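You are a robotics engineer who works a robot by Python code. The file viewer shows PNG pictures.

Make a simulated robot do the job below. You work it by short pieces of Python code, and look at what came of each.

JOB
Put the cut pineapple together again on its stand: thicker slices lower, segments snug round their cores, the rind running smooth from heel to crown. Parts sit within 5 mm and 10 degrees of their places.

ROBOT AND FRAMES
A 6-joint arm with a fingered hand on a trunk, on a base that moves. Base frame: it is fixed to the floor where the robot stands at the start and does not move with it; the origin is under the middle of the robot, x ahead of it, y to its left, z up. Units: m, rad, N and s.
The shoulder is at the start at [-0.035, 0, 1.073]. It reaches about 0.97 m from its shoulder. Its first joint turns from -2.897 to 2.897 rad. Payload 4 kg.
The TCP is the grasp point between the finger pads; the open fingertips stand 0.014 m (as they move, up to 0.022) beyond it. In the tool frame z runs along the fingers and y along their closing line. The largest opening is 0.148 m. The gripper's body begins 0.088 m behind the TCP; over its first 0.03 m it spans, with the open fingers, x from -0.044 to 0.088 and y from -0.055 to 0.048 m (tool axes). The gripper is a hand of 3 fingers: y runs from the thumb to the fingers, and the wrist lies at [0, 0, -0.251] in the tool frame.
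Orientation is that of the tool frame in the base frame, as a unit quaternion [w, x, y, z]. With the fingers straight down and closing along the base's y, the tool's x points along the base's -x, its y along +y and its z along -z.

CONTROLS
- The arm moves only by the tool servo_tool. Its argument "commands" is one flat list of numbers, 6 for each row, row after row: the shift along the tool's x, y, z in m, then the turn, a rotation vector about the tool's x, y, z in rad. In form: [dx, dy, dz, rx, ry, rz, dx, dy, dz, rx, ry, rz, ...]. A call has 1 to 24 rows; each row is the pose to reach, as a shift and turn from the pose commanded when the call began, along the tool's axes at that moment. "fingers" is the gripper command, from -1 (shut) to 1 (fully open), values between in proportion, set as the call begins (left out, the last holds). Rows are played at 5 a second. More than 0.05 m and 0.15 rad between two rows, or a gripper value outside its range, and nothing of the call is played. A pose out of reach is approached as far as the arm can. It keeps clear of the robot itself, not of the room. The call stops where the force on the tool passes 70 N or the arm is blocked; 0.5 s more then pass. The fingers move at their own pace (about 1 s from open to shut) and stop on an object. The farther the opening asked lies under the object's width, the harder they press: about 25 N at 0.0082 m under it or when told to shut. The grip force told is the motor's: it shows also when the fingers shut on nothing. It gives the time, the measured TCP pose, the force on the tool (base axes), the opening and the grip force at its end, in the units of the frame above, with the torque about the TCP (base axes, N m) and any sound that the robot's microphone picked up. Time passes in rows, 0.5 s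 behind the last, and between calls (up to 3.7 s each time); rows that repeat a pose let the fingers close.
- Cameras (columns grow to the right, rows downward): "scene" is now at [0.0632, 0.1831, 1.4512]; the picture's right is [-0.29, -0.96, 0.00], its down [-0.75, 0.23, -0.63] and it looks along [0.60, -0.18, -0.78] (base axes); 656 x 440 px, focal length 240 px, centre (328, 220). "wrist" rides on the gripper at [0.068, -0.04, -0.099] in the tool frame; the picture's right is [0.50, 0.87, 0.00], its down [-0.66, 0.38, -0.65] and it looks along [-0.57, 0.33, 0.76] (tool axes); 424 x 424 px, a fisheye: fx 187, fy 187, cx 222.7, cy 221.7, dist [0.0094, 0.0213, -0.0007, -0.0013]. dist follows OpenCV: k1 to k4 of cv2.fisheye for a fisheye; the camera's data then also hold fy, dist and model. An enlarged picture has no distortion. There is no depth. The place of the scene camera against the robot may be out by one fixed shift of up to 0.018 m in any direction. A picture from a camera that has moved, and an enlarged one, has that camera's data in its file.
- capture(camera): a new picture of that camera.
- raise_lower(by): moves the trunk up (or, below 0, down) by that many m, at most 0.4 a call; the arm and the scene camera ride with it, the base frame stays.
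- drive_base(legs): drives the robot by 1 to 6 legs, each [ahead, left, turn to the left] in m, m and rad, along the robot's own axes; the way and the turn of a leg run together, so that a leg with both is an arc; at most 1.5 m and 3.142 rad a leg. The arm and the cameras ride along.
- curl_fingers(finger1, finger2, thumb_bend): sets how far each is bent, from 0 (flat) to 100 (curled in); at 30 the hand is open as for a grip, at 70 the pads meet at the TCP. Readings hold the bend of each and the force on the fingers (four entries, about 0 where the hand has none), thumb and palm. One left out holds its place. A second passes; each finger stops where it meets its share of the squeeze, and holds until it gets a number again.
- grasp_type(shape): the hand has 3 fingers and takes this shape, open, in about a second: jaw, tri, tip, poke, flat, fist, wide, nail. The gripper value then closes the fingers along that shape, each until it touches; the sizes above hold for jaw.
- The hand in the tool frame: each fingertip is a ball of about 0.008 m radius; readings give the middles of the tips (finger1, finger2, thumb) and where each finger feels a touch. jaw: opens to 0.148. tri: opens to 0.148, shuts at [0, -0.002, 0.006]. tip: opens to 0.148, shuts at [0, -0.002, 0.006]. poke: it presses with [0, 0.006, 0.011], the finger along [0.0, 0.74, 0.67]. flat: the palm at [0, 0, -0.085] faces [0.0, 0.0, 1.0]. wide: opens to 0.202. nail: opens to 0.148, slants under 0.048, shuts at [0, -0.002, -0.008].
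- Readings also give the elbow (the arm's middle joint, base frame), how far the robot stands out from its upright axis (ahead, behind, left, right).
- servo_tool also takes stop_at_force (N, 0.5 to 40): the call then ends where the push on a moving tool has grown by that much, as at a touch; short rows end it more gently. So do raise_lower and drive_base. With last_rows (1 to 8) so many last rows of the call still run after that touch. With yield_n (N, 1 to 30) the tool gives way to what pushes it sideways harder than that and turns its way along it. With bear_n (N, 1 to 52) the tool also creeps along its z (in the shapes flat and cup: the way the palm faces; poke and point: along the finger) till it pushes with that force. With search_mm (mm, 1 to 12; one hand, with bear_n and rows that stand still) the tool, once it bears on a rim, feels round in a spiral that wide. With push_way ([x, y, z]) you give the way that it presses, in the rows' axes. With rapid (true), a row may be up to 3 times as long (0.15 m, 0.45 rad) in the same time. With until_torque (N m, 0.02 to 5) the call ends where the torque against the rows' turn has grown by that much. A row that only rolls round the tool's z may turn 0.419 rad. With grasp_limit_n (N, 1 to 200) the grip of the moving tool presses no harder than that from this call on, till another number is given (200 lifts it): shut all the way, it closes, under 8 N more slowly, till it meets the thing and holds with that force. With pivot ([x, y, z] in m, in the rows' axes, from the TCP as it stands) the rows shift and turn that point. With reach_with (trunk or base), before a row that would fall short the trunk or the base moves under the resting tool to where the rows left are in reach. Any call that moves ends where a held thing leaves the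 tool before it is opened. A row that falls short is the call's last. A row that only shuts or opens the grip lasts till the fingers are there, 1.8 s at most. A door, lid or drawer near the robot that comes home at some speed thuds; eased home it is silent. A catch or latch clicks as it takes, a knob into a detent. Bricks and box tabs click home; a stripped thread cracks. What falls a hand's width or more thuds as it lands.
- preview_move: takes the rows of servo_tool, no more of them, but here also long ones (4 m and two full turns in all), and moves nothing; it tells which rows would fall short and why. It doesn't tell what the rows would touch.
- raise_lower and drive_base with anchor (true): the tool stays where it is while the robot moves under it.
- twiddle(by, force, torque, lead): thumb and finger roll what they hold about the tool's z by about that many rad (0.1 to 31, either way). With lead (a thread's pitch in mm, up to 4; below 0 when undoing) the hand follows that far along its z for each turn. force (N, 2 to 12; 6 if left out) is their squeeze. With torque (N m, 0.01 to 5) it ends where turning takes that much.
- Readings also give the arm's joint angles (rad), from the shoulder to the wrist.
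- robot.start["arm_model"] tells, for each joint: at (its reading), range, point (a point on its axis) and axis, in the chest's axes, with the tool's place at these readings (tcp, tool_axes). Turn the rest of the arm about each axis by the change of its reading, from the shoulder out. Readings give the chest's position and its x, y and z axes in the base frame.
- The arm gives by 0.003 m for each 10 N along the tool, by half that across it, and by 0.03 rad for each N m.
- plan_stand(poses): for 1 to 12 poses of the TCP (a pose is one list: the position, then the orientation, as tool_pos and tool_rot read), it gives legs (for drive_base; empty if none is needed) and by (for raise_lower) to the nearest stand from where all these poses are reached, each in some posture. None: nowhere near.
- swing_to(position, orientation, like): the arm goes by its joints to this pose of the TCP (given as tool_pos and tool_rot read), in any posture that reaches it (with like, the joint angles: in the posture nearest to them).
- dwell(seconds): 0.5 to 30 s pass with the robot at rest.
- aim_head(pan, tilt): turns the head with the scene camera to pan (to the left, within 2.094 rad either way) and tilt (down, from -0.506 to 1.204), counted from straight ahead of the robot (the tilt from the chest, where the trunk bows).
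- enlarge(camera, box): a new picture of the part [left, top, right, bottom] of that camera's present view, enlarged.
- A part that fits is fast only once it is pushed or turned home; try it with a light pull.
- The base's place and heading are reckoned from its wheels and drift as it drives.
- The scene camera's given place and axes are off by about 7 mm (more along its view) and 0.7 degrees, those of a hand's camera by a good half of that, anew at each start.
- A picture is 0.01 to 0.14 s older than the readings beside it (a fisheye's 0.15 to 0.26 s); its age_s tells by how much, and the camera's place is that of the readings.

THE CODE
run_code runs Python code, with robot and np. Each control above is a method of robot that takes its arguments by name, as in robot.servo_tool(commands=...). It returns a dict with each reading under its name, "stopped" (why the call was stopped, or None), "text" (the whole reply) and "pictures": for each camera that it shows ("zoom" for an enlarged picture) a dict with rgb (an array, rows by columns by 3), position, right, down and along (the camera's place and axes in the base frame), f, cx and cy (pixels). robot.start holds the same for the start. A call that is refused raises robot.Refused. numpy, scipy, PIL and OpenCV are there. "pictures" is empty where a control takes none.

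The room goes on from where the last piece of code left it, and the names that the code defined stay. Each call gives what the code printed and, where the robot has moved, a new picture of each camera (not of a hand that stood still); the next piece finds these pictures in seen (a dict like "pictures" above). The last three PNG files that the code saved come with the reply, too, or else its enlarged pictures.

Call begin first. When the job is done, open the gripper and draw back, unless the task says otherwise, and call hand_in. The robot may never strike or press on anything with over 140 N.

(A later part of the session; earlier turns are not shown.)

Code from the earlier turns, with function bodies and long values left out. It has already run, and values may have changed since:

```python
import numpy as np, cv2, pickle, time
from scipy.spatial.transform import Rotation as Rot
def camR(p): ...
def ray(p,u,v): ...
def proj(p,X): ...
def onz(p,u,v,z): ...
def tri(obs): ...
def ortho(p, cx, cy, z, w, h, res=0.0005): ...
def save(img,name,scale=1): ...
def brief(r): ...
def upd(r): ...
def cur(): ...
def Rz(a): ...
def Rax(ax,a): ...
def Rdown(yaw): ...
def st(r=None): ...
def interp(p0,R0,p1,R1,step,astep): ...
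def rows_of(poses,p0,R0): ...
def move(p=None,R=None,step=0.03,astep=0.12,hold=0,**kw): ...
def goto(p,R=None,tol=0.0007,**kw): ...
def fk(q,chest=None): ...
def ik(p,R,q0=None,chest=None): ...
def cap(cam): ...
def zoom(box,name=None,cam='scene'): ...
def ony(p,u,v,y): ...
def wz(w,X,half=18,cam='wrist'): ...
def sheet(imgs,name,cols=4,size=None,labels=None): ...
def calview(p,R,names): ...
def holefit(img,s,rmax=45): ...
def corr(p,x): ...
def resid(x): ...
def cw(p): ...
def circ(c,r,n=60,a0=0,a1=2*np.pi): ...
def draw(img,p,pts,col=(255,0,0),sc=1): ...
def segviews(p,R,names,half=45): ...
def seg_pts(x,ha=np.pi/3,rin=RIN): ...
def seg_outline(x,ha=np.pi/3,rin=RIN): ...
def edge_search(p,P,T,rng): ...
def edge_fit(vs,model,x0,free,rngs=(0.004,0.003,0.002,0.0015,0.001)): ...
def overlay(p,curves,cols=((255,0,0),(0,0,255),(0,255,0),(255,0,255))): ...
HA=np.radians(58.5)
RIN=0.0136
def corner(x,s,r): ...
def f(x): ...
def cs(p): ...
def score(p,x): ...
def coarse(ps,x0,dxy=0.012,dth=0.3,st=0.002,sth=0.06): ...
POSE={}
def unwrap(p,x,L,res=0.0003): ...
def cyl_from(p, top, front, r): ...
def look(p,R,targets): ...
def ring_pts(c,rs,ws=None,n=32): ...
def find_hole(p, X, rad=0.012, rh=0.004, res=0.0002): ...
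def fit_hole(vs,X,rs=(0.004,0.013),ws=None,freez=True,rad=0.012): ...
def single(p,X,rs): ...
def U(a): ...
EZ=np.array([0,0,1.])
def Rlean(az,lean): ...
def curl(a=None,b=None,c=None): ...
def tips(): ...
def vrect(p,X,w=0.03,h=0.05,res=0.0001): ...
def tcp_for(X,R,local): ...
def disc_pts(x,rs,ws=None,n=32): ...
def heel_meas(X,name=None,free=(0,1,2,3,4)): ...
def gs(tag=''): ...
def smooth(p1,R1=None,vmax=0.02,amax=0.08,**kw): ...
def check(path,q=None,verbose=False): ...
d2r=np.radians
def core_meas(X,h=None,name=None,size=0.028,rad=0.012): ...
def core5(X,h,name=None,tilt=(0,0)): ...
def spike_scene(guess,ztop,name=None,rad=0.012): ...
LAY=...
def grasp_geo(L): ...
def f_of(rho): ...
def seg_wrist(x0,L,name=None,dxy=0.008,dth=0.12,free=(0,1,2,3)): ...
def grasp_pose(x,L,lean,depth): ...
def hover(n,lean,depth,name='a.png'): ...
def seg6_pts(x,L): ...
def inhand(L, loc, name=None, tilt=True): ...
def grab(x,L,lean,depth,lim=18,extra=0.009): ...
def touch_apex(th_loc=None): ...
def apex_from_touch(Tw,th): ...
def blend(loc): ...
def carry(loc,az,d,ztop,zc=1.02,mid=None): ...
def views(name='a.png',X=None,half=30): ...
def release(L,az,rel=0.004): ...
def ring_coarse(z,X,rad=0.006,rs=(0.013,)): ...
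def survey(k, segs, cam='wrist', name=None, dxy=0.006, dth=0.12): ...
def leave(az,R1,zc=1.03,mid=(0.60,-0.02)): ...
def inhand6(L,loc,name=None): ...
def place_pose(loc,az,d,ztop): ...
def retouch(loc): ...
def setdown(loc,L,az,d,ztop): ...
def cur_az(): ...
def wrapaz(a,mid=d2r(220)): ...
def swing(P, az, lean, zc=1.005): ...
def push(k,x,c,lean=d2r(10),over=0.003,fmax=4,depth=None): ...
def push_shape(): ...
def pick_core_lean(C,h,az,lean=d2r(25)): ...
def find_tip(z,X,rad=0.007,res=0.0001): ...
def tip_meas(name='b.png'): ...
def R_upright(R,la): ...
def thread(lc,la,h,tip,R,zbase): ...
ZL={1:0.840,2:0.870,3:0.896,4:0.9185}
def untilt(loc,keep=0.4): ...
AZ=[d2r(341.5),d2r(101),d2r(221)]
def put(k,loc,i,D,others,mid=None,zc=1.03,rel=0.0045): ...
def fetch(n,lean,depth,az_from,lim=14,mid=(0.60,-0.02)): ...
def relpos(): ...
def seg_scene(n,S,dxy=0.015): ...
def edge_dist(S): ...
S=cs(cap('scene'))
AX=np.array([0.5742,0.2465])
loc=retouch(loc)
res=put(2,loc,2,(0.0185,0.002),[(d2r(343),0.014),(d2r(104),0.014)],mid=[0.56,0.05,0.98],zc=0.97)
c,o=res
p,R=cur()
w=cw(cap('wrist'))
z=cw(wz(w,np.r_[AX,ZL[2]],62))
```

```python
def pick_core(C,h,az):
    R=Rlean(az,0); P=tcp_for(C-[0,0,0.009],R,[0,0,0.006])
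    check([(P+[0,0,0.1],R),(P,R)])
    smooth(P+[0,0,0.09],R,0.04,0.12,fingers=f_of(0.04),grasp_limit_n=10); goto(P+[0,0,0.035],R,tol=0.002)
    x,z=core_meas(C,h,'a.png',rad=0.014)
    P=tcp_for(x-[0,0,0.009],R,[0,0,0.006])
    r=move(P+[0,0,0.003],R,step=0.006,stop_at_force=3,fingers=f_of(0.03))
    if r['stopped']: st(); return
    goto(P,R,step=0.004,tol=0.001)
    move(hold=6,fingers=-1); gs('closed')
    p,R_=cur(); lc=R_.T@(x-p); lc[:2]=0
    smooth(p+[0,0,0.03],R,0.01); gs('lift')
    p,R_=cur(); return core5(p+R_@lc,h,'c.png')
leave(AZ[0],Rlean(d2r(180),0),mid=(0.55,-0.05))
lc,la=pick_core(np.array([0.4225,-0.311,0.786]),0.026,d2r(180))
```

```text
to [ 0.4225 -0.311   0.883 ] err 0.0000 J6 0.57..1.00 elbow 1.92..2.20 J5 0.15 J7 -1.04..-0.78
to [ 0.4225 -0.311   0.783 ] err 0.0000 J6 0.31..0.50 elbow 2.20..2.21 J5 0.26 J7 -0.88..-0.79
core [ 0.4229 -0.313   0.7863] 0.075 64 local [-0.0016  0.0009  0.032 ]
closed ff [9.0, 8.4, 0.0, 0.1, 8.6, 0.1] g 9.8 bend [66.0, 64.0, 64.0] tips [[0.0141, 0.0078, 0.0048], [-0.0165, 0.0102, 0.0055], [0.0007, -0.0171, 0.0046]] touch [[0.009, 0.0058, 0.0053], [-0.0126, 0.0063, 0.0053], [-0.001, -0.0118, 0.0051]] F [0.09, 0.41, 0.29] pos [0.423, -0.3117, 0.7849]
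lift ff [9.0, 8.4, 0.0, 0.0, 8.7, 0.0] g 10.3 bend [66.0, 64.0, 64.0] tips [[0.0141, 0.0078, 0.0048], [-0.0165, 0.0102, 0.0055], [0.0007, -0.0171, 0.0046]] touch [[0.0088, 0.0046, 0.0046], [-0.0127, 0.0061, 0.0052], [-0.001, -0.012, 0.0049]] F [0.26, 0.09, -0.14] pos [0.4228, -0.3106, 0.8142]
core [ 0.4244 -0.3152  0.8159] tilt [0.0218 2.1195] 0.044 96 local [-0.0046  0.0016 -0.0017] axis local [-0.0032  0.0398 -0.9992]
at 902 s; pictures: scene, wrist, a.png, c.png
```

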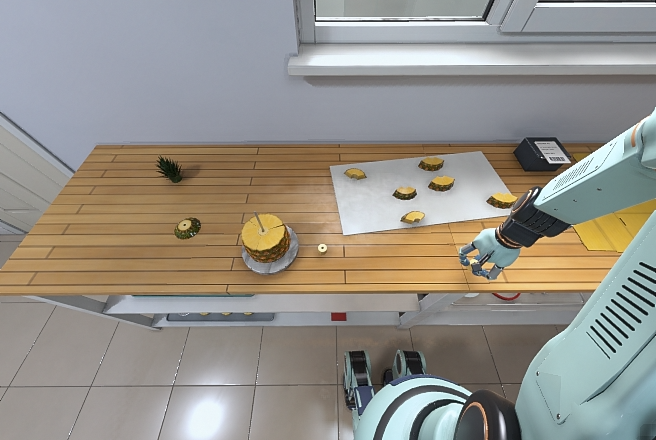

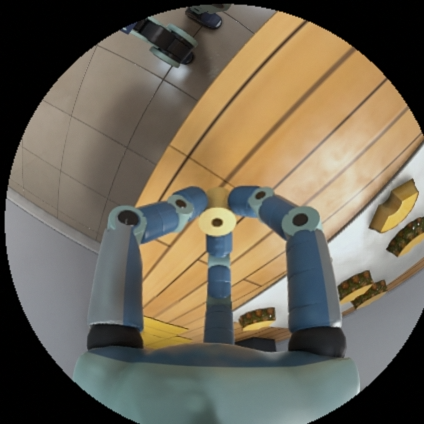

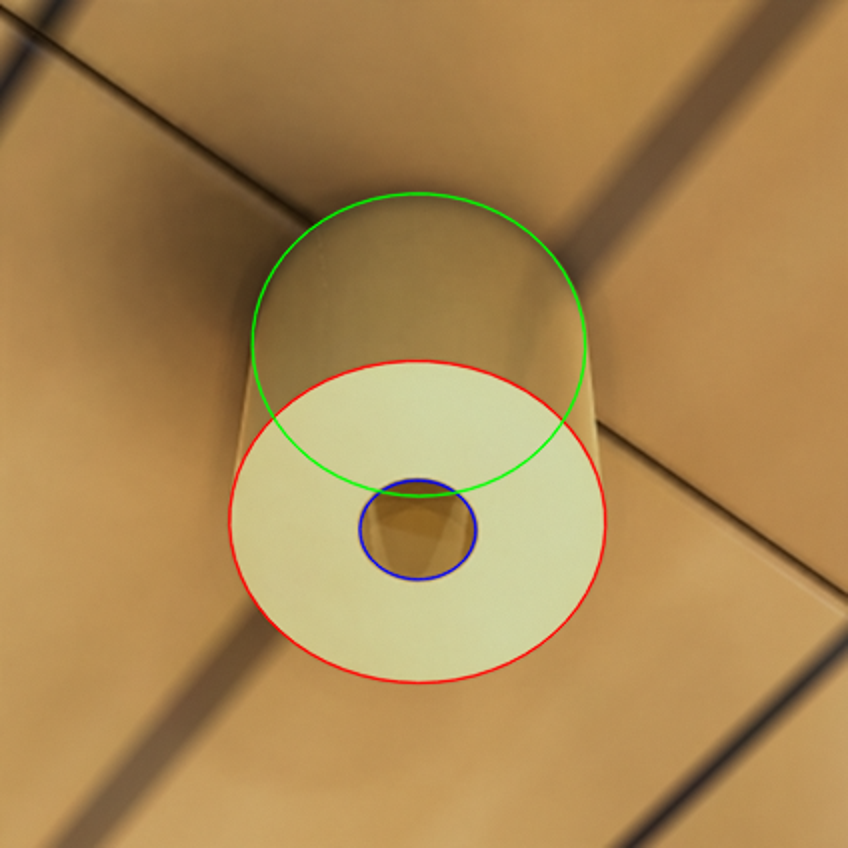

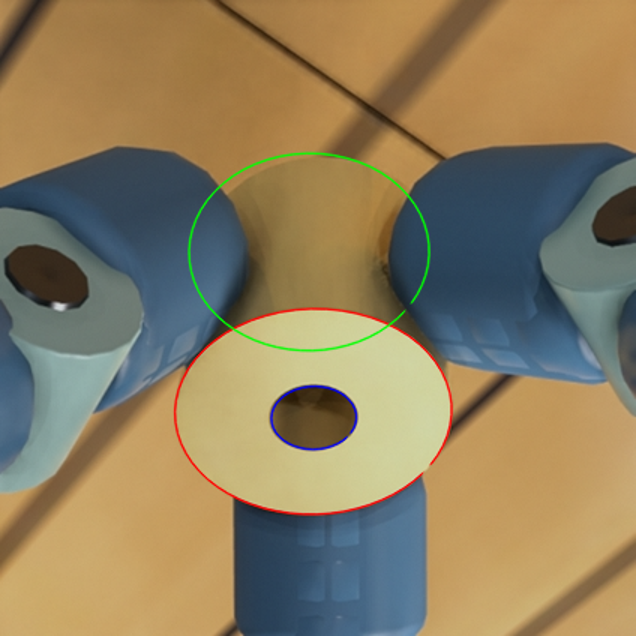

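```python
lc=np.array([-0.0032,0.0009,-0.0035]); la=np.array([-0.002,0.025,-1.0]); la/=np.linalg.norm(la)
RP=R_upright(Rlean(d2r(235),0),la)
p,R=cur(); smooth(p+[0.03,0.03,0.12],R,0.03)
smooth(tcp_for(np.r_[AX,1.04],RP,lc),RP,0.035,0.1); gs()
t,ts=tip_meas()
```

```text
ff [3.3, 6.8, 0.0, 0.1, 7.4, 0.0] g 7.6 bend [67.0, 65.0, 64.0] tips [[0.0138, 0.0078, 0.004], [-0.0144, 0.0093, 0.0044], [0.0, -0.0167, 0.0052]] touch [[0.0071, 0.0035, 0.0053], [-0.0106, 0.0059, 0.0039], [0.0004, -0.0147, 0.0043]] F [0.63, 0.18, -0.19] pos [0.5694, 0.2471, 1.0368]
tip wrist [0.5726 0.246  0.9624] scene [0.5727 0.2449 0.9624]
at 911 s; pictures: scene, wrist, b.png
```

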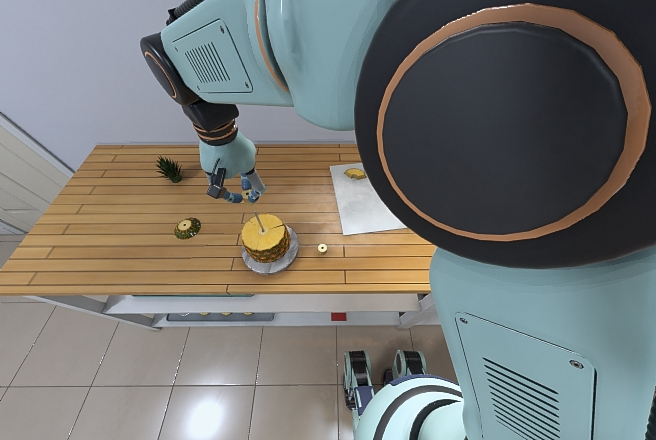

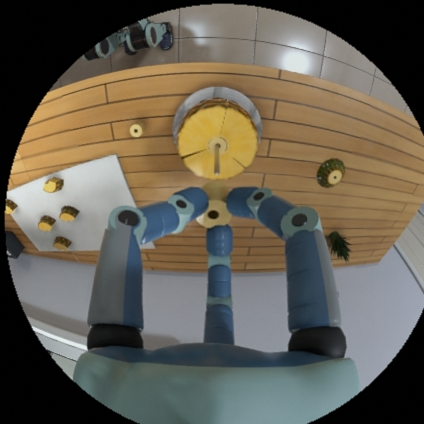

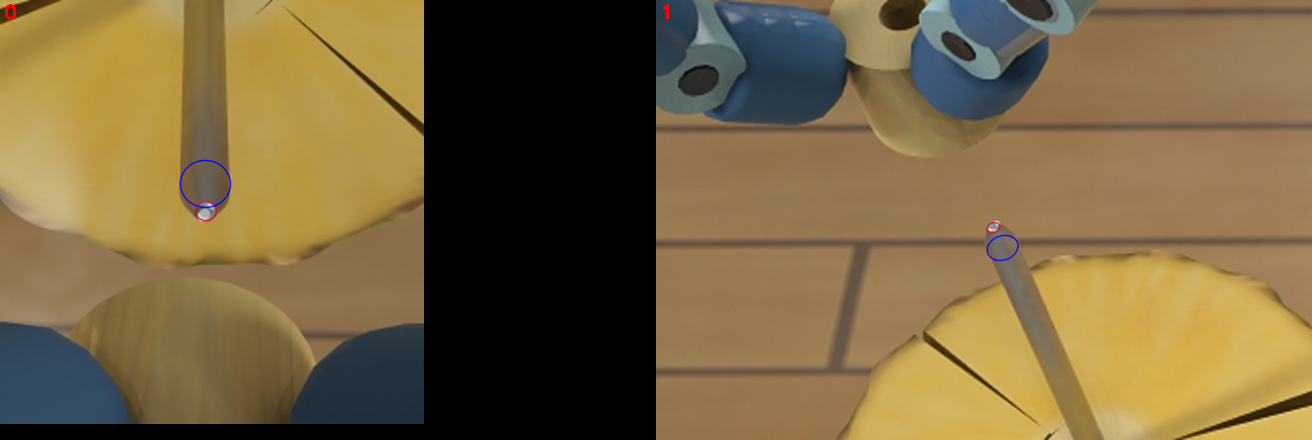

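```python
w=cw(seen['wrist']); p,R=cur()
z=cw(wz(w,p+R@np.array([-0.002,0,0.01]),36)); save(z['rgb'],'c.png',1.5)
best=[]
for dz in (0.0,0.003,0.006):
    X=p+R@np.array([-0.003,0.001,dz]); x0=np.r_[find_hole(z,X,0.012),0,0]
    x,e,n=edge_fit([z],lambda x:disc_pts(x,(0.004,0.013),None,48),x0,[0,1,2,3,4],(0.0015,0.001,0.0007,0.0005))
    ax=Rot.from_rotvec([x[3],x[4],0]).apply(EZ); print(R.T@(x[:3]-p),R.T@ax,e,n)
xb=x.copy(); xb[:3]-=0.026*ax
save(overlay(z,[disc_pts(x,(0.013,),None,60)[0],disc_pts(x,(0.004,),None,40)[0],disc_pts(xb,(0.013,),None,60)[0]]),'a.png',1.5)
```

```text
[-0.0035 -0.0027  0.0068] [-0.006   0.0302 -0.9995] 0.0746929674007718 93
[-0.0035 -0.0027  0.0068] [-0.0066  0.0295 -0.9995] 0.08357101671991468 93
[-0.0035 -0.0027  0.0068] [-0.0066  0.031  -0.9995] 0.08115763092072376 93
at 911 s; pictures: c.png, a.png
```

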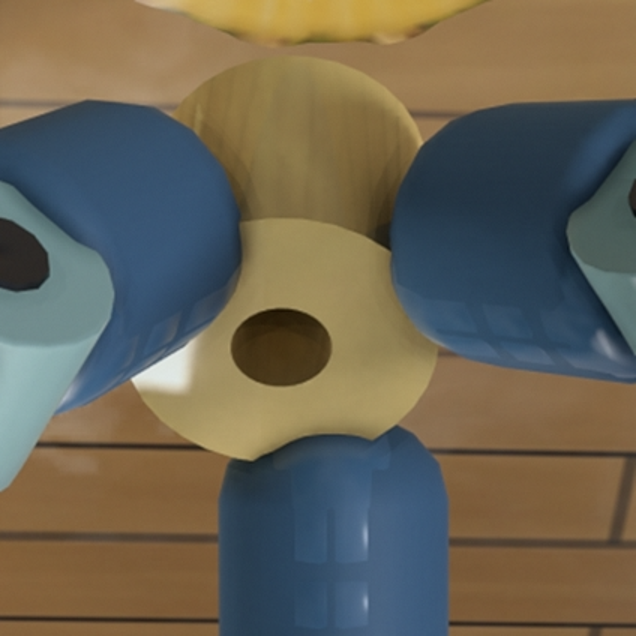

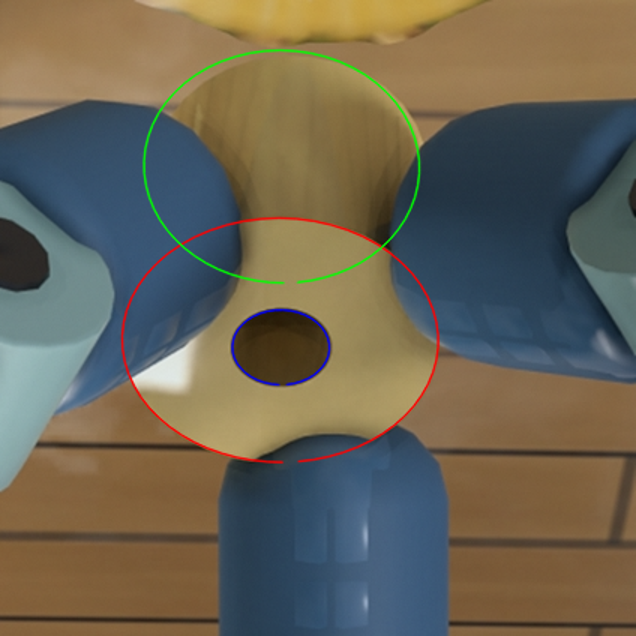

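```python
lc=np.array([-0.0026,-0.0031,0.0055]); la=np.array([-0.005,0.02,-1.0]); la/=np.linalg.norm(la); lb=lc-0.026*la
t=np.array([0.5728,0.246,0.9624])
P=tcp_for(t+[0,0,0.006],RP,lb)
r=move(P,RP,step=0.012); p,R=cur(); print('err',(p+R@lb-t)*1000,r['finger forces'],r['fingertips'])
if not r['stopped']:
    e=(p+R@lb-t)[:2]
    poses=[(p+np.r_[-e*0.8,-0.001],RP)]+[(p+np.r_[-e*0.8,-0.001-0.0025*i],RP) for i in range(1,11)]
    r=upd(robot.servo_tool(commands=rows_of(poses,p,R),stop_at_force=2)); st(); p,R=cur(); print('bottom',p+R@lb,r['fingertips'],r.get('touch'))
w=cw(cap('wrist')); z=cw(wz(w,p+R@np.array([-0.002,0,0.01]),40)); save(z['rgb'],'c.png',1.5); zs=views('a.png',np.r_[AX,0.94],20)
```

```text
err [0.7612 1.1831 4.6221] [2.8, 5.5, 0.0, 0.1, 7.0, 0.0] [[0.0116, 0.0074, 0.0049], [-0.0155, 0.009, 0.0052], [0.0, -0.0167, 0.0052]]
stop: None pos [0.5732, 0.2482, 0.9744] q [0.009, 0.3, 0.954, 0.011] F [0.1, 0.2, 0.0] T [-0.02, -0.02, -0.01] w 0.0215 g 6.7 ff [2.8, 5.7, 0.0, 0.0, 7.5, 0.0] J [-0.787, 0.476, 0.0, 1.487, -0.136, 1.033, -0.253] base [0.1382, -0.0822, -0.137]
bottom [0.5739 0.2443 0.9428] [[0.0116, 0.0074, 0.0049], [-0.0155, 0.009, 0.0052], [0.0, -0.0167, 0.0052]] [[0.0076, 0.004, 0.0045], [-0.0123, 0.005, 0.0046], [0.0002, -0.0153, 0.0052]]
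at 915 s; pictures: scene, wrist, c.png, a.png
```

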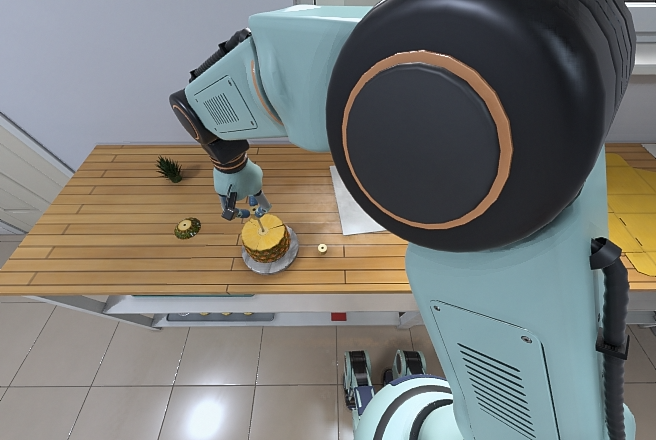

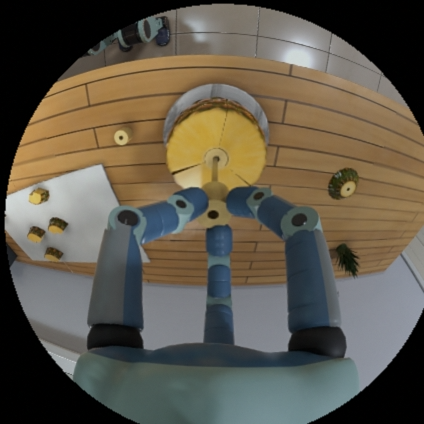

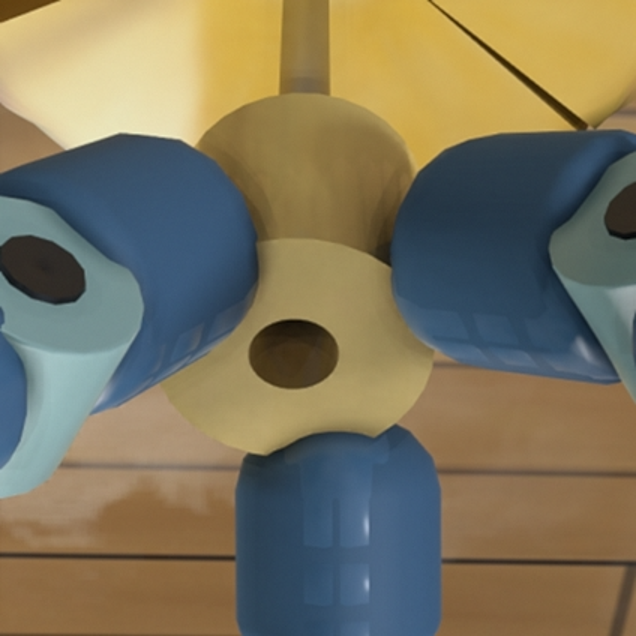

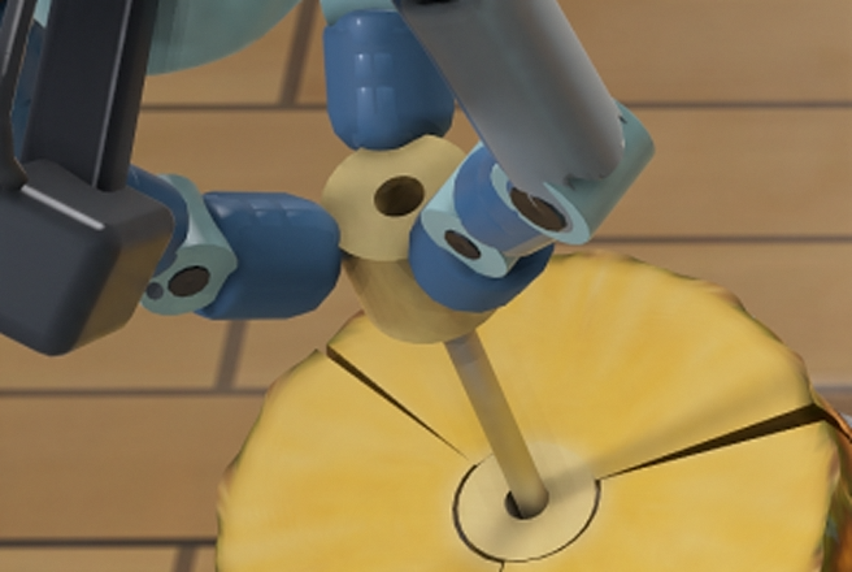

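```python
r=move(tcp_for(np.r_[t[:2],ZL[2]+0.007],RP,lb),RP,step=0.005,stop_at_force=2.5); st()
if not r['stopped']:
    p,R=cur(); r=move(p-[0,0,0.014],RP,step=0.0012,stop_at_force=1.5); gs('seat'); p,R=cur(); print('bottom',p+R@lb)
    move(hold=5,fingers=f_of(0.05)); p,R=cur(); smooth(p+[0,0,0.09],R,0.02); move(hold=3,fingers=1)
    c,o=survey(3,[],'wrist','b.png')
```

```text
STOPPED: stopped in row 14: the force on the tool changed by as much as was asked; the commanded pose now lies on the row's line, as far along as the tool got
stop: stopped in row 14: the force on the tool changed by as much as was asked; the commanded pose now lies on the row's line, as far along as the tool got pos [0.5706, 0.2512, 0.9184] q [0.003, 0.3, 0.954, 0.012] F [2.4, -1.3, -0.4] T [-0.01, -0.03, 0.02] w 0.0209 g 10.2 ff [4.5, 8.9, 0.1, 0.0, 9.1, 0.0] J [-0.777, 0.548, 0.0, 1.536, -0.138, 0.918, -0.25] base [0.1383, -0.0822, -0.137]
at 918 s; pictures: scene, wrist
```

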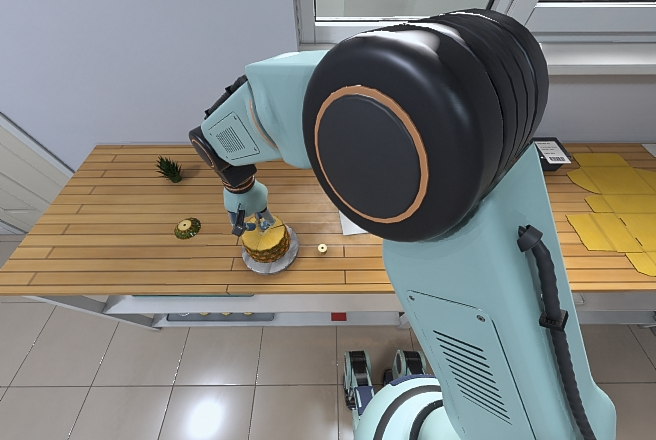

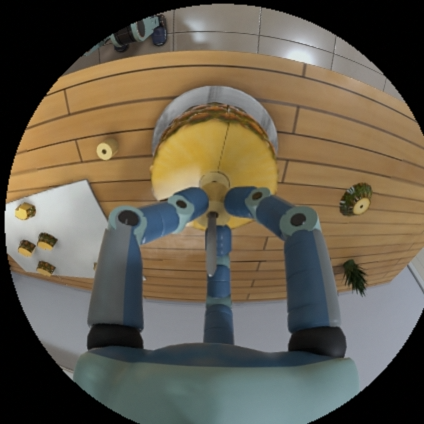

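```python
p,R=cur(); r=move(p+[0.002,-0.0014,-0.004],RP,step=0.002); gs()
p,R=cur(); r=move(p-[0,0,0.02],RP,step=0.0012,stop_at_force=2); gs('seat'); p,R=cur(); print('bottom',p+R@lb)
if abs((p+R@lb)[2]-ZL[2])<0.004:
    move(hold=5,fingers=f_of(0.05)); p,R=cur(); smooth(p+[0,0,0.10],R,0.02); move(hold=3,fingers=1)
    c,o=survey(3,[],'wrist','b.png')
```

```text
ff [2.4, 6.2, 0.0, 0.0, 7.5, 0.0] g 6.7 bend [66.0, 65.0, 64.0] tips [[0.0137, 0.007, 0.0063], [-0.0155, 0.009, 0.0052], [-0.0011, -0.0165, 0.0045]] touch [[0.0079, 0.003, 0.0049], [-0.0123, 0.0046, 0.0046], [0.0, -0.0155, 0.0045]] F [0.05, -0.11, -0.17] pos [0.5732, 0.2508, 0.9132]
STOPPED: stopped in row 14: the force on the tool changed by as much as was asked; the commanded pose now lies on the row's line, as far along as the tool got
seat ff [2.8, 6.8, 0.0, 0.0, 7.6, 0.1] g 7.1 bend [67.0, 65.0, 65.0] tips [[0.0123, 0.0061, 0.0052], [-0.0155, 0.009, 0.0052], [0.0003, -0.0163, 0.0048]] touch [[0.0075, 0.004, 0.0057], [-0.012, 0.0044, 0.0054], [-0.0006, -0.0143, 0.0041]] F [0.1, -0.05, 1.44] pos [0.5706, 0.2488, 0.8996]
bottom [0.5711 0.245  0.868 ]
wrist core [0.5723 0.2455] vs AX [-1.9439 -0.9758]
at 930 s; pictures: scene, wrist, b.png
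```

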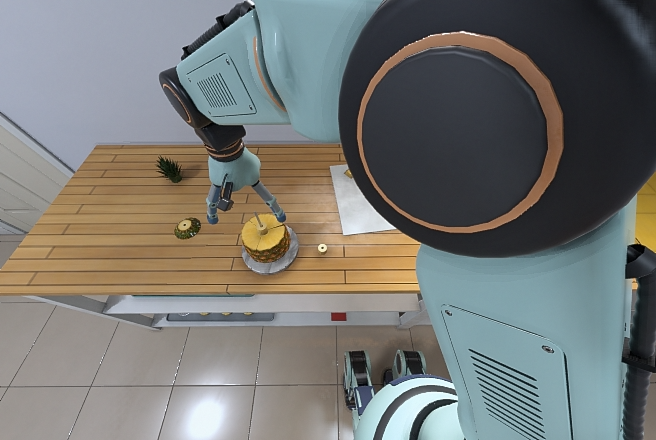

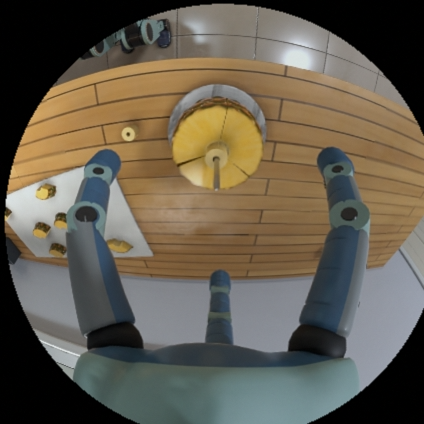

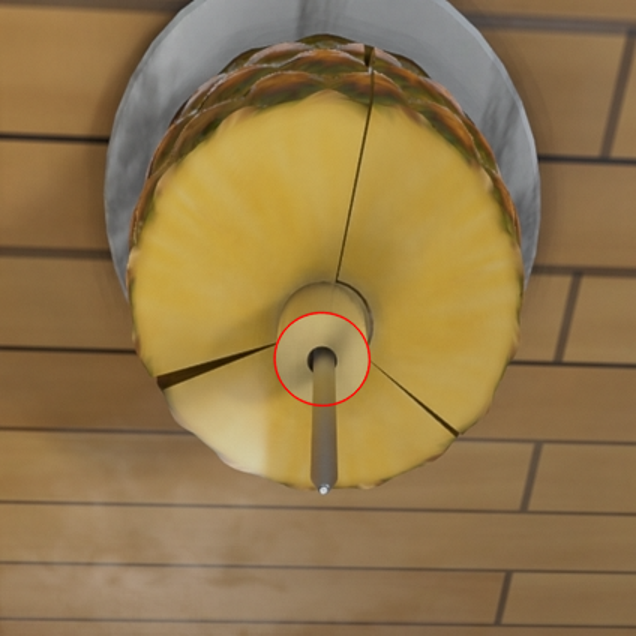

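```python
AX=np.array([0.5738,0.2461]); AZ=[d2r(341.5),d2r(101),d2r(221.5)]
loc=fetch('m3',d2r(5),0.011,d2r(235),lim=13)
robot.dwell(seconds=4); gs(); loc2=inhand6(LAY[3],loc)
```

```text
to [ 0.7445 -0.3659  0.886 ] err 0.0000 J6 0.98..1.12 elbow 0.89..1.66 J5 0.10 J7 -0.48..-0.25
to [ 0.7445 -0.3659  0.786 ] err 0.0000 J6 0.97..1.08 elbow 0.90..0.91 J5 0.10 J7 -0.48..-0.48
seg [ 0.7712 -0.3659  3.1425  0.791 ] deg 180.1 0.044 59
moved by [-0.9422  0.1245]
closed ff [8.9, 9.0, 0.0, 0.0, 11.1, 0.1] g 12.9 bend [58.0, 58.0, 55.0] tips [[0.0266, 0.0148, 0.005], [-0.0272, 0.0147, 0.0051], [0.0004, -0.034, 0.0049]] touch [[0.0237, 0.0109, 0.0053], [-0.024, 0.011, 0.005], [0.0, -0.0293, 0.0074]] F [-0.15, -0.11, -0.27] pos [0.743, -0.3649, 0.7853]
lifted ff [9.2, 9.2, 0.1, 0.1, 12.1, 0.0] g 13.0 bend [58.0, 58.0, 55.0] tips [[0.0266, 0.0148, 0.005], [-0.0272, 0.0147, 0.0051], [0.0004, -0.034, 0.0049]] touch [[0.0245, 0.0103, 0.005], [-0.0236, 0.0104, 0.0043], [0.0, -0.0289, 0.0073]] F [0.37, 0.11, -0.83] pos [0.7428, -0.3667, 0.8154]
vision [-0.0009  0.0255 -0.005 ] touch [-0.0007  0.0254 -0.0037] dth -0.8 tilt roll -0.1 pitch -0.4 0.044 59
 ff [8.4, 9.3, 0.0, 0.1, 13.1, 0.1] g 12.7 bend [58.0, 58.0, 55.0] tips [[0.0268, 0.0134, 0.0046], [-0.0268, 0.014, 0.0053], [0.0004, -0.034, 0.0049]] touch [[0.0233, 0.0086, 0.0054], [-0.024, 0.0091, 0.0041], [0.0001, -0.0297, 0.0068]] F [-0.2, 0.1, -0.87] pos [0.7429, -0.3667, 0.8154]
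vision [-0.0006  0.0249 -0.0047] touch [-0.001   0.0248 -0.0038] dth -0.1 tilt roll 0.6 pitch -1.0 0.054 59
at 958 s; pictures: scene, wrist, a.png, c.png
```

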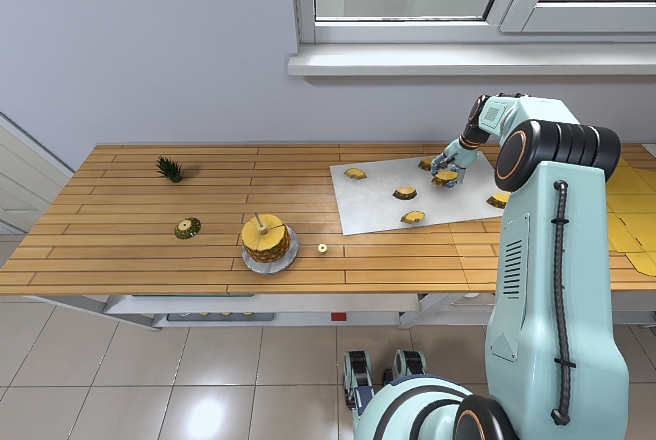

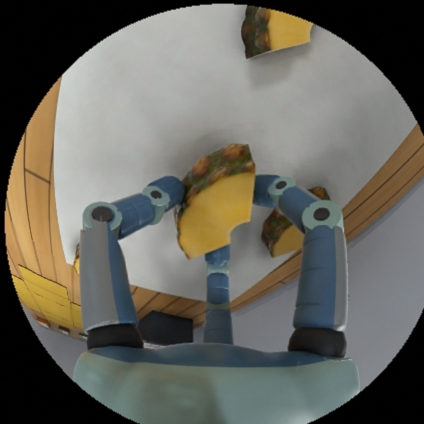

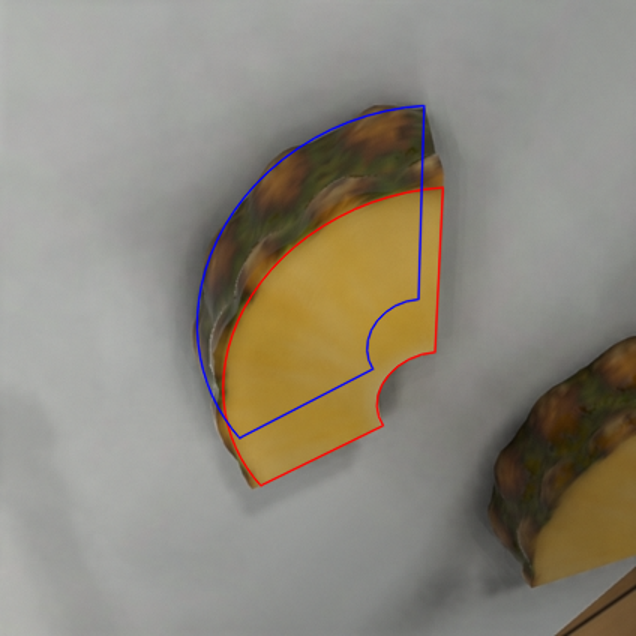

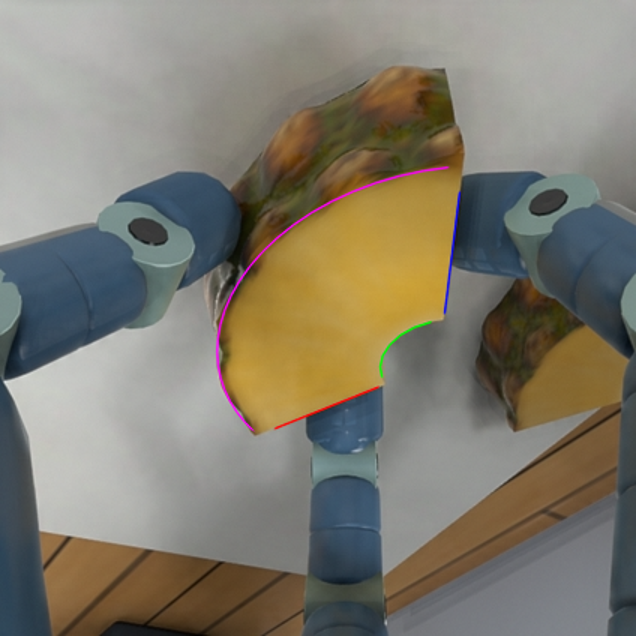

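```python
res=put(3,untilt(loc2),0,(0.017,0.002),[])
```

```text
to [ 0.7096 -0.3521  0.9   ] err 0.0000 J6 1.01..1.03 elbow 0.98..1.13 J5 0.10 J7 -0.49..-0.49
to [ 0.6  -0.02  1.03] err 0.0000 J6 0.97..1.08 elbow 1.22..1.68 J5 0.05 J7 -1.49..-0.59
to [0.6305 0.2286 1.03  ] err 0.0000 J6 1.10..1.38 elbow 1.09..1.65 J5 -0.05 J7 -2.28..-1.57
to [0.6305 0.2286 0.9402] err 0.0000 J6 1.18..1.31 elbow 1.15..1.23 J5 -0.05 J7 -2.29..-2.28
to [0.6135 0.2343 0.8902] err 0.0000 J6 1.04..1.11 elbow 1.28..1.33 J5 -0.05 J7 -2.27..-2.26
above ff [7.0, 9.3, 0.1, 0.0, 12.9, 0.0] g 13.2 bend [58.0, 58.0, 55.0] tips [[0.0266, 0.0133, 0.0064], [-0.027, 0.0128, 0.0055], [-0.0006, -0.0356, 0.0051]] touch [[0.024, 0.0085, 0.0063], [-0.024, 0.0089, 0.0061], [-0.0006, -0.0303, 0.0071]] F [0.25, 0.16, -0.83] pos [0.6137, 0.234, 0.8944]
retouch shift mm [ 0.1077 -0.2693]
pre ff [7.0, 9.3, 0.1, 0.1, 12.9, 0.0] g 13.1 bend [58.0, 58.0, 55.0] tips [[0.0266, 0.0133, 0.0064], [-0.027, 0.0128, 0.0055], [-0.0006, -0.0356, 0.0051]] touch [[0.0241, 0.0098, 0.0065], [-0.0237, 0.0101, 0.0052], [-0.0011, -0.0299, 0.0066]] F [-0.38, 0.15, -0.61] pos [0.6137, 0.2344, 0.8941]
STOPPED: stopped in row 5: the force on the tool changed by as much as was asked; the commanded pose now lies on the row's line, as far along as the tool got
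down ff [7.0, 9.5, 0.0, 0.0, 13.2, 0.1] g 13.5 bend [58.0, 58.0, 55.0] tips [[0.0266, 0.0133, 0.0064], [-0.027, 0.0128, 0.0055], [-0.0006, -0.0356, 0.0051]] touch [[0.024, 0.0093, 0.0065], [-0.0244, 0.009, 0.0051], [-0.0012, -0.0301, 0.0067]] F [-0.08, -0.03, 0.31] pos [0.6136, 0.235, 0.8909]
apex z 0.0008352811187088971 radial/lateral 0.01710283275950962 0.0025197853472284076
released ff [0.0, 0.2, 0.0, 0.0, 0.1, 0.0] g 0.0 bend [56.0, 56.0, 53.0] tips [[0.0318, 0.0148, 0.0062], [-0.0298, 0.0147, 0.0065], [0.0003, -0.0384, 0.0061]] touch None F [0.25, 0.15, -0.04] pos [0.6136, 0.2351, 0.8908]
wrist core [0.5725 0.2454] vs AX [-1.2796 -0.7217]
  az 341.5  radial 17.4 lateral 2.4  (e 0.04 n 59)
at 987 s; pictures: scene, wrist, b.png
```

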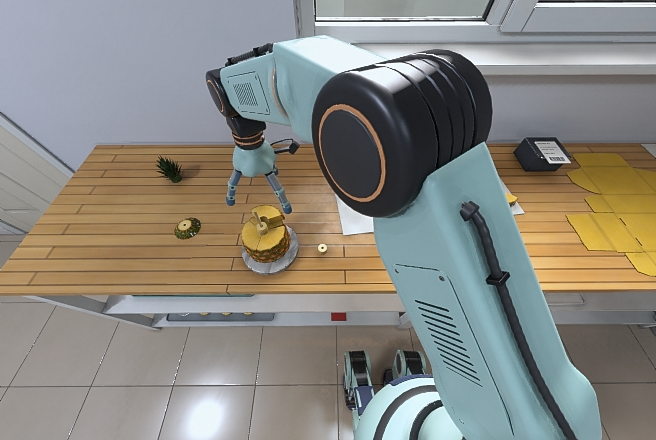

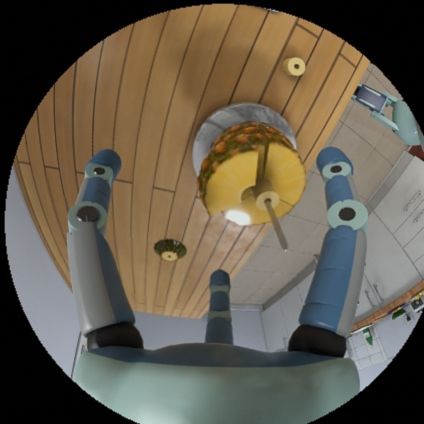

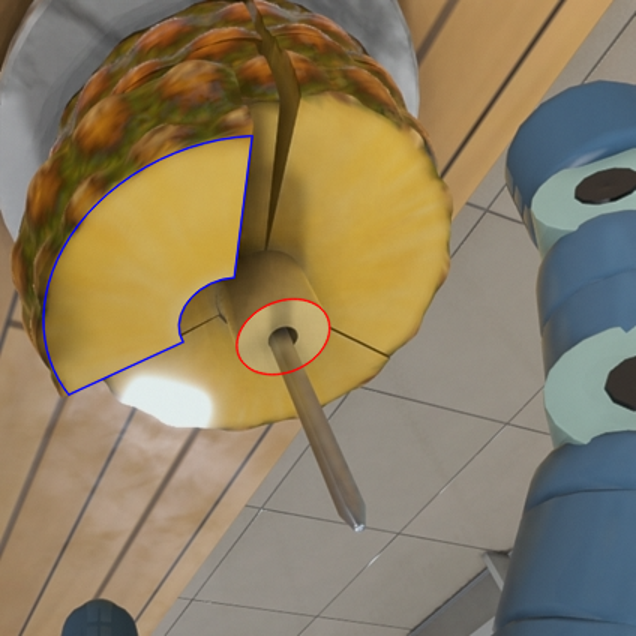

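```python
AX=np.array([0.5733,0.2458])
leave(AZ[0],Rlean(d2r(175),0)); smooth([0.58,-0.38,0.97],Rlean(d2r(170),d2r(5)),0.045,0.14)
loc=fetch('n4',d2r(6),0.011,None,lim=13)
p,R=cur(); smooth(p+[-0.04,0.06,0.05],R,0.02)
res=put(3,loc,1,(0.0165,0.0015),[(AZ[0],0.017)],mid=[0.56,0.08,1.03])
```

```text
to [ 0.6427 -0.5414  0.886 ] err 0.0000 J6 0.93..1.14 elbow 0.84..1.52 J5 0.16 J7 -0.56..-0.52
to [ 0.6427 -0.5414  0.786 ] err 0.0000 J6 0.98..1.09 elbow 0.86..0.86 J5 0.17 J7 -0.58..-0.57
seg [ 0.6701 -0.5489  2.9147  0.791 ] deg 167.0 0.037 59
moved by [ 0.3407 -1.0385]
closed ff [8.9, 9.4, 0.0, 0.0, 11.0, 0.1] g 13.0 bend [58.0, 57.0, 56.0] tips [[0.027, 0.0159, 0.0041], [-0.0282, 0.0163, 0.0056], [-0.0005, -0.0315, 0.0049]] touch [[0.0244, 0.0114, 0.004], [-0.0261, 0.0121, 0.0047], [-0.0013, -0.028, 0.007]] F [0.01, 0.14, 0.51] pos [0.6433, -0.5409, 0.7869]
lifted ff [8.3, 9.7, 0.0, 0.0, 11.2, 0.0] g 13.2 bend [58.0, 57.0, 56.0] tips [[0.0284, 0.0153, 0.0048], [-0.0282, 0.0163, 0.0056], [0.0, -0.0328, 0.005]] touch [[0.0253, 0.0112, 0.0043], [-0.0252, 0.0112, 0.0042], [-0.0013, -0.0284, 0.0065]] F [0.14, -0.08, -0.66] pos [0.6424, -0.5418, 0.8171]
vision [-0.0034  0.0281  0.    ] touch [-0.0029  0.0263 -0.0013] dth -2.0 tilt roll 3.5 pitch 1.7 0.024 59
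to [ 0.5772 -0.462   0.9   ] err 0.0000 J6 0.85..0.85 elbow 1.39..1.46 J5 0.19 J7 -0.61..-0.60
to [0.56 0.08 1.03] err 0.0000 J6 0.73..1.02 elbow 1.54..1.96 J5 -0.23 J7 -0.54..1.38
to [0.5622 0.3054 1.03  ] err 0.0000 J6 1.05..1.33 elbow 1.20..1.74 J5 -0.24 J7 1.50..2.20
to [0.5622 0.3054 0.9421] err 0.0000 J6 1.13..1.26 elbow 1.25..1.32 J5 -0.25 J7 2.21..2.23
to [0.5657 0.2877 0.8921] err 0.0000 J6 1.00..1.06 elbow 1.37..1.41 J5 -0.27 J7 2.23..2.23
above ff [7.3, 8.7, 0.0, 0.1, 12.8, 0.0] g 12.9 bend [58.0, 57.0, 56.0] tips [[0.0265, 0.0132, 0.0048], [-0.0285, 0.015, 0.0048], [0.0003, -0.0333, 0.0051]] touch [[0.0248, 0.009, 0.0049], [-0.0257, 0.0097, 0.0044], [-0.0005, -0.0294, 0.0065]] F [-0.1, 0.18, -0.85] pos [0.5669, 0.2876, 0.8963]
retouch shift mm [-0.4059  0.3771]
pre ff [7.7, 8.8, 0.0, 0.0, 13.0, 0.0] g 13.1 bend [58.0, 57.0, 56.0] tips [[0.0265, 0.0132, 0.0048], [-0.0282, 0.0142, 0.0046], [0.0003, -0.0333, 0.0051]] touch [[0.0249, 0.0091, 0.0051], [-0.0255, 0.0102, 0.0051], [-0.0008, -0.0293, 0.0071]] F [0.15, -0.14, -0.55] pos [0.568, 0.2867, 0.8947]
STOPPED: stopped in row 7: the force on the tool changed by as much as was asked; the commanded pose now lies on the row's line, as far along as the tool got
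down ff [7.6, 8.8, 0.0, 0.0, 13.3, 0.0] g 13.0 bend [58.0, 57.0, 56.0] tips [[0.0265, 0.0132, 0.0048], [-0.0282, 0.0142, 0.0046], [0.0003, -0.0333, 0.0051]] touch [[0.0249, 0.0092, 0.0051], [-0.0267, 0.0099, 0.0047], [-0.0007, -0.0288, 0.0074]] F [-0.02, 0.13, 0.41] pos [0.5669, 0.2883, 0.8911]
apex z -0.0010223651551709567 radial/lateral 0.01725982554362798 0.0005084081528833952
released ff [0.0, 0.1, 0.0, 0.0, 0.0, 0.0] g 0.0 bend [54.0, 54.0, 53.0] tips [[0.0326, 0.0196, 0.0058], [-0.0316, 0.0187, 0.0049], [0.0003, -0.0381, 0.0059]] touch None F [0.08, 0.13, -0.48] pos [0.5669, 0.2882, 0.891]
wrist core [0.5729 0.2467] vs AX [-0.3843  0.9261]
  az 341.3  radial 16.2 lateral 2.7  (e 0.03 n 59)
  az 102.3  radial 15.9 lateral -1.1  (e 0.03 n 55)
at 1045 s; pictures: scene, wrist, a.png, c.png, b.png
```

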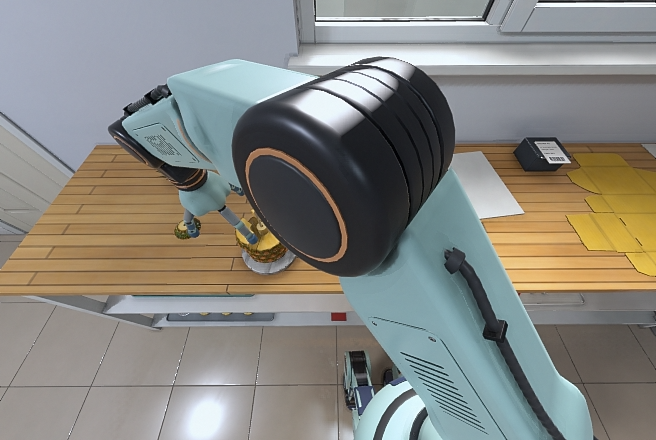

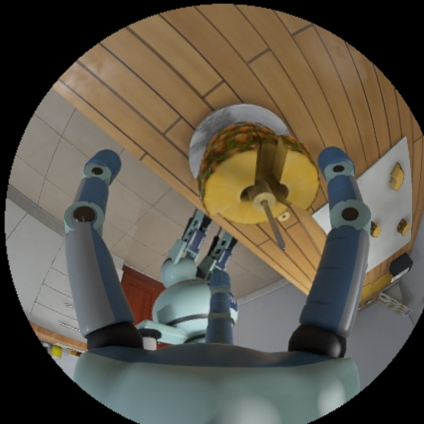

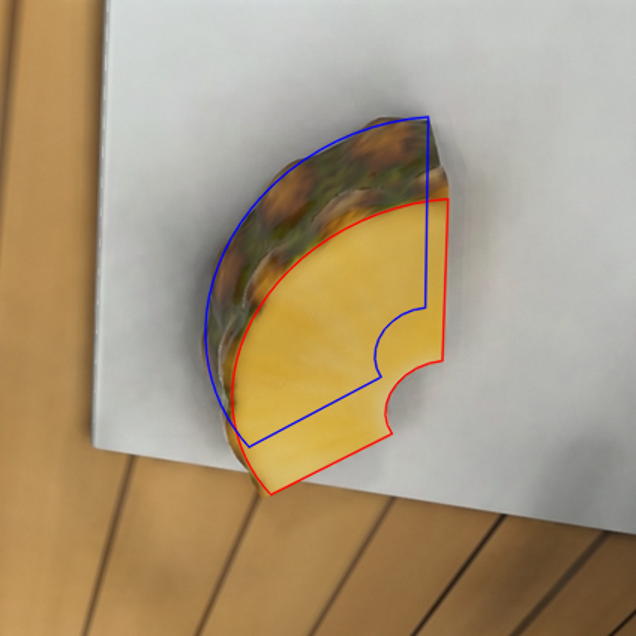

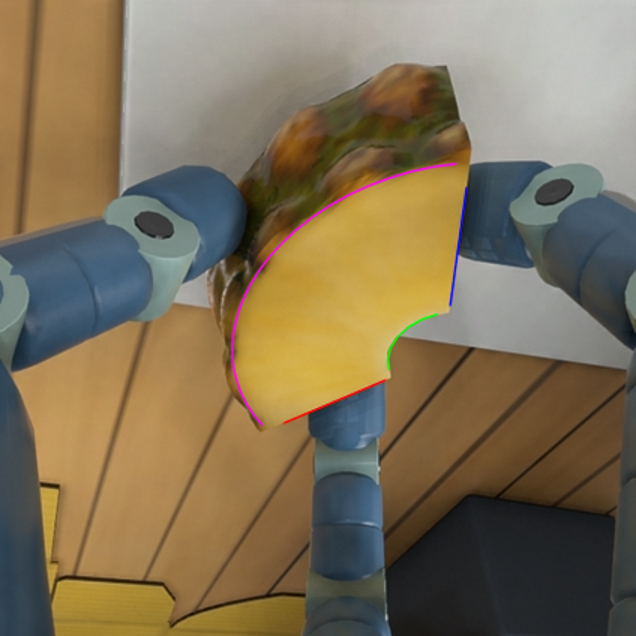

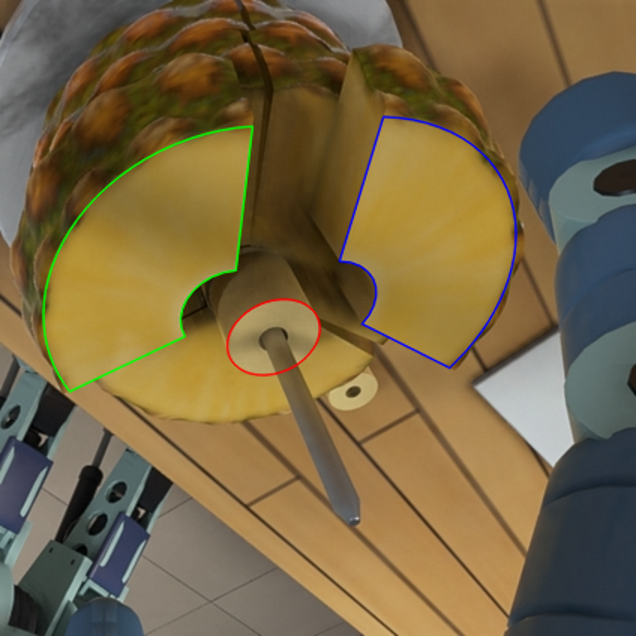

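```python
leave(AZ[1],Rlean(d2r(180),0),mid=(0.58,0.0))
smooth([0.60,-0.2,0.93],Rlean(d2r(175),d2r(8)),0.045,0.14)
r=upd(robot.drive_base(legs=[[0.0,-0.105,0]])); st()
r=upd(robot.raise_lower(by=0.06)); print(r['chest position'])
POSE['f3'][:2]+=[0.002,0.001]
S=cs(cap('scene')); x,z=seg_scene('f3',S); POSE['f3']=x; save(overlay(z,[seg_outline(x,HA,RIN)]),'a.png')
for ln in (8,10,12):
    P,R=grasp_pose(POSE['f3'],LAY[3],d2r(ln),0.0095); print(ln,ik(P,R,[0.2,1.1,0,0.7,0,1.1,-0.3]))
```

```text
stop: None pos [0.5852, -0.3075, 0.929] q [0.053, 0.737, 0.672, 0.048] F [1.0, -0.1, 0.7] T [-0.01, 0.03, -0.04] w 0.1461 g 0.0 ff [0.0, 0.0, 0.0, 0.0, 0.0, 0.0] J [0.127, 0.291, 0.0, 1.89, 0.072, 0.654, -0.225] base [0.1281, -0.1833, -0.141]
[0.0756, -0.1812, 1.1422]
f3 [ 0.8731 -0.3704  3.0324  0.791   0.05  ] shift [0.0028 0.0006 0.0094] 0.045
8 (array([ 0.1069,  1.4939,  0.    ,  0.2109,  0.0341,  1.1631, -0.1462]), np.float64(0.00855670880353998))
10 (array([ 0.1085,  1.4962,  0.    ,  0.2109,  0.0402,  1.14  , -0.1504]), np.float64(0.0019483508635814058))
12 (array([ 0.1102,  1.3774,  0.    ,  0.4661,  0.0504,  0.9734, -0.1624]), np.float64(1.3976043795337958e-12))
at 1054 s; pictures: scene, wrist, a.png
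```

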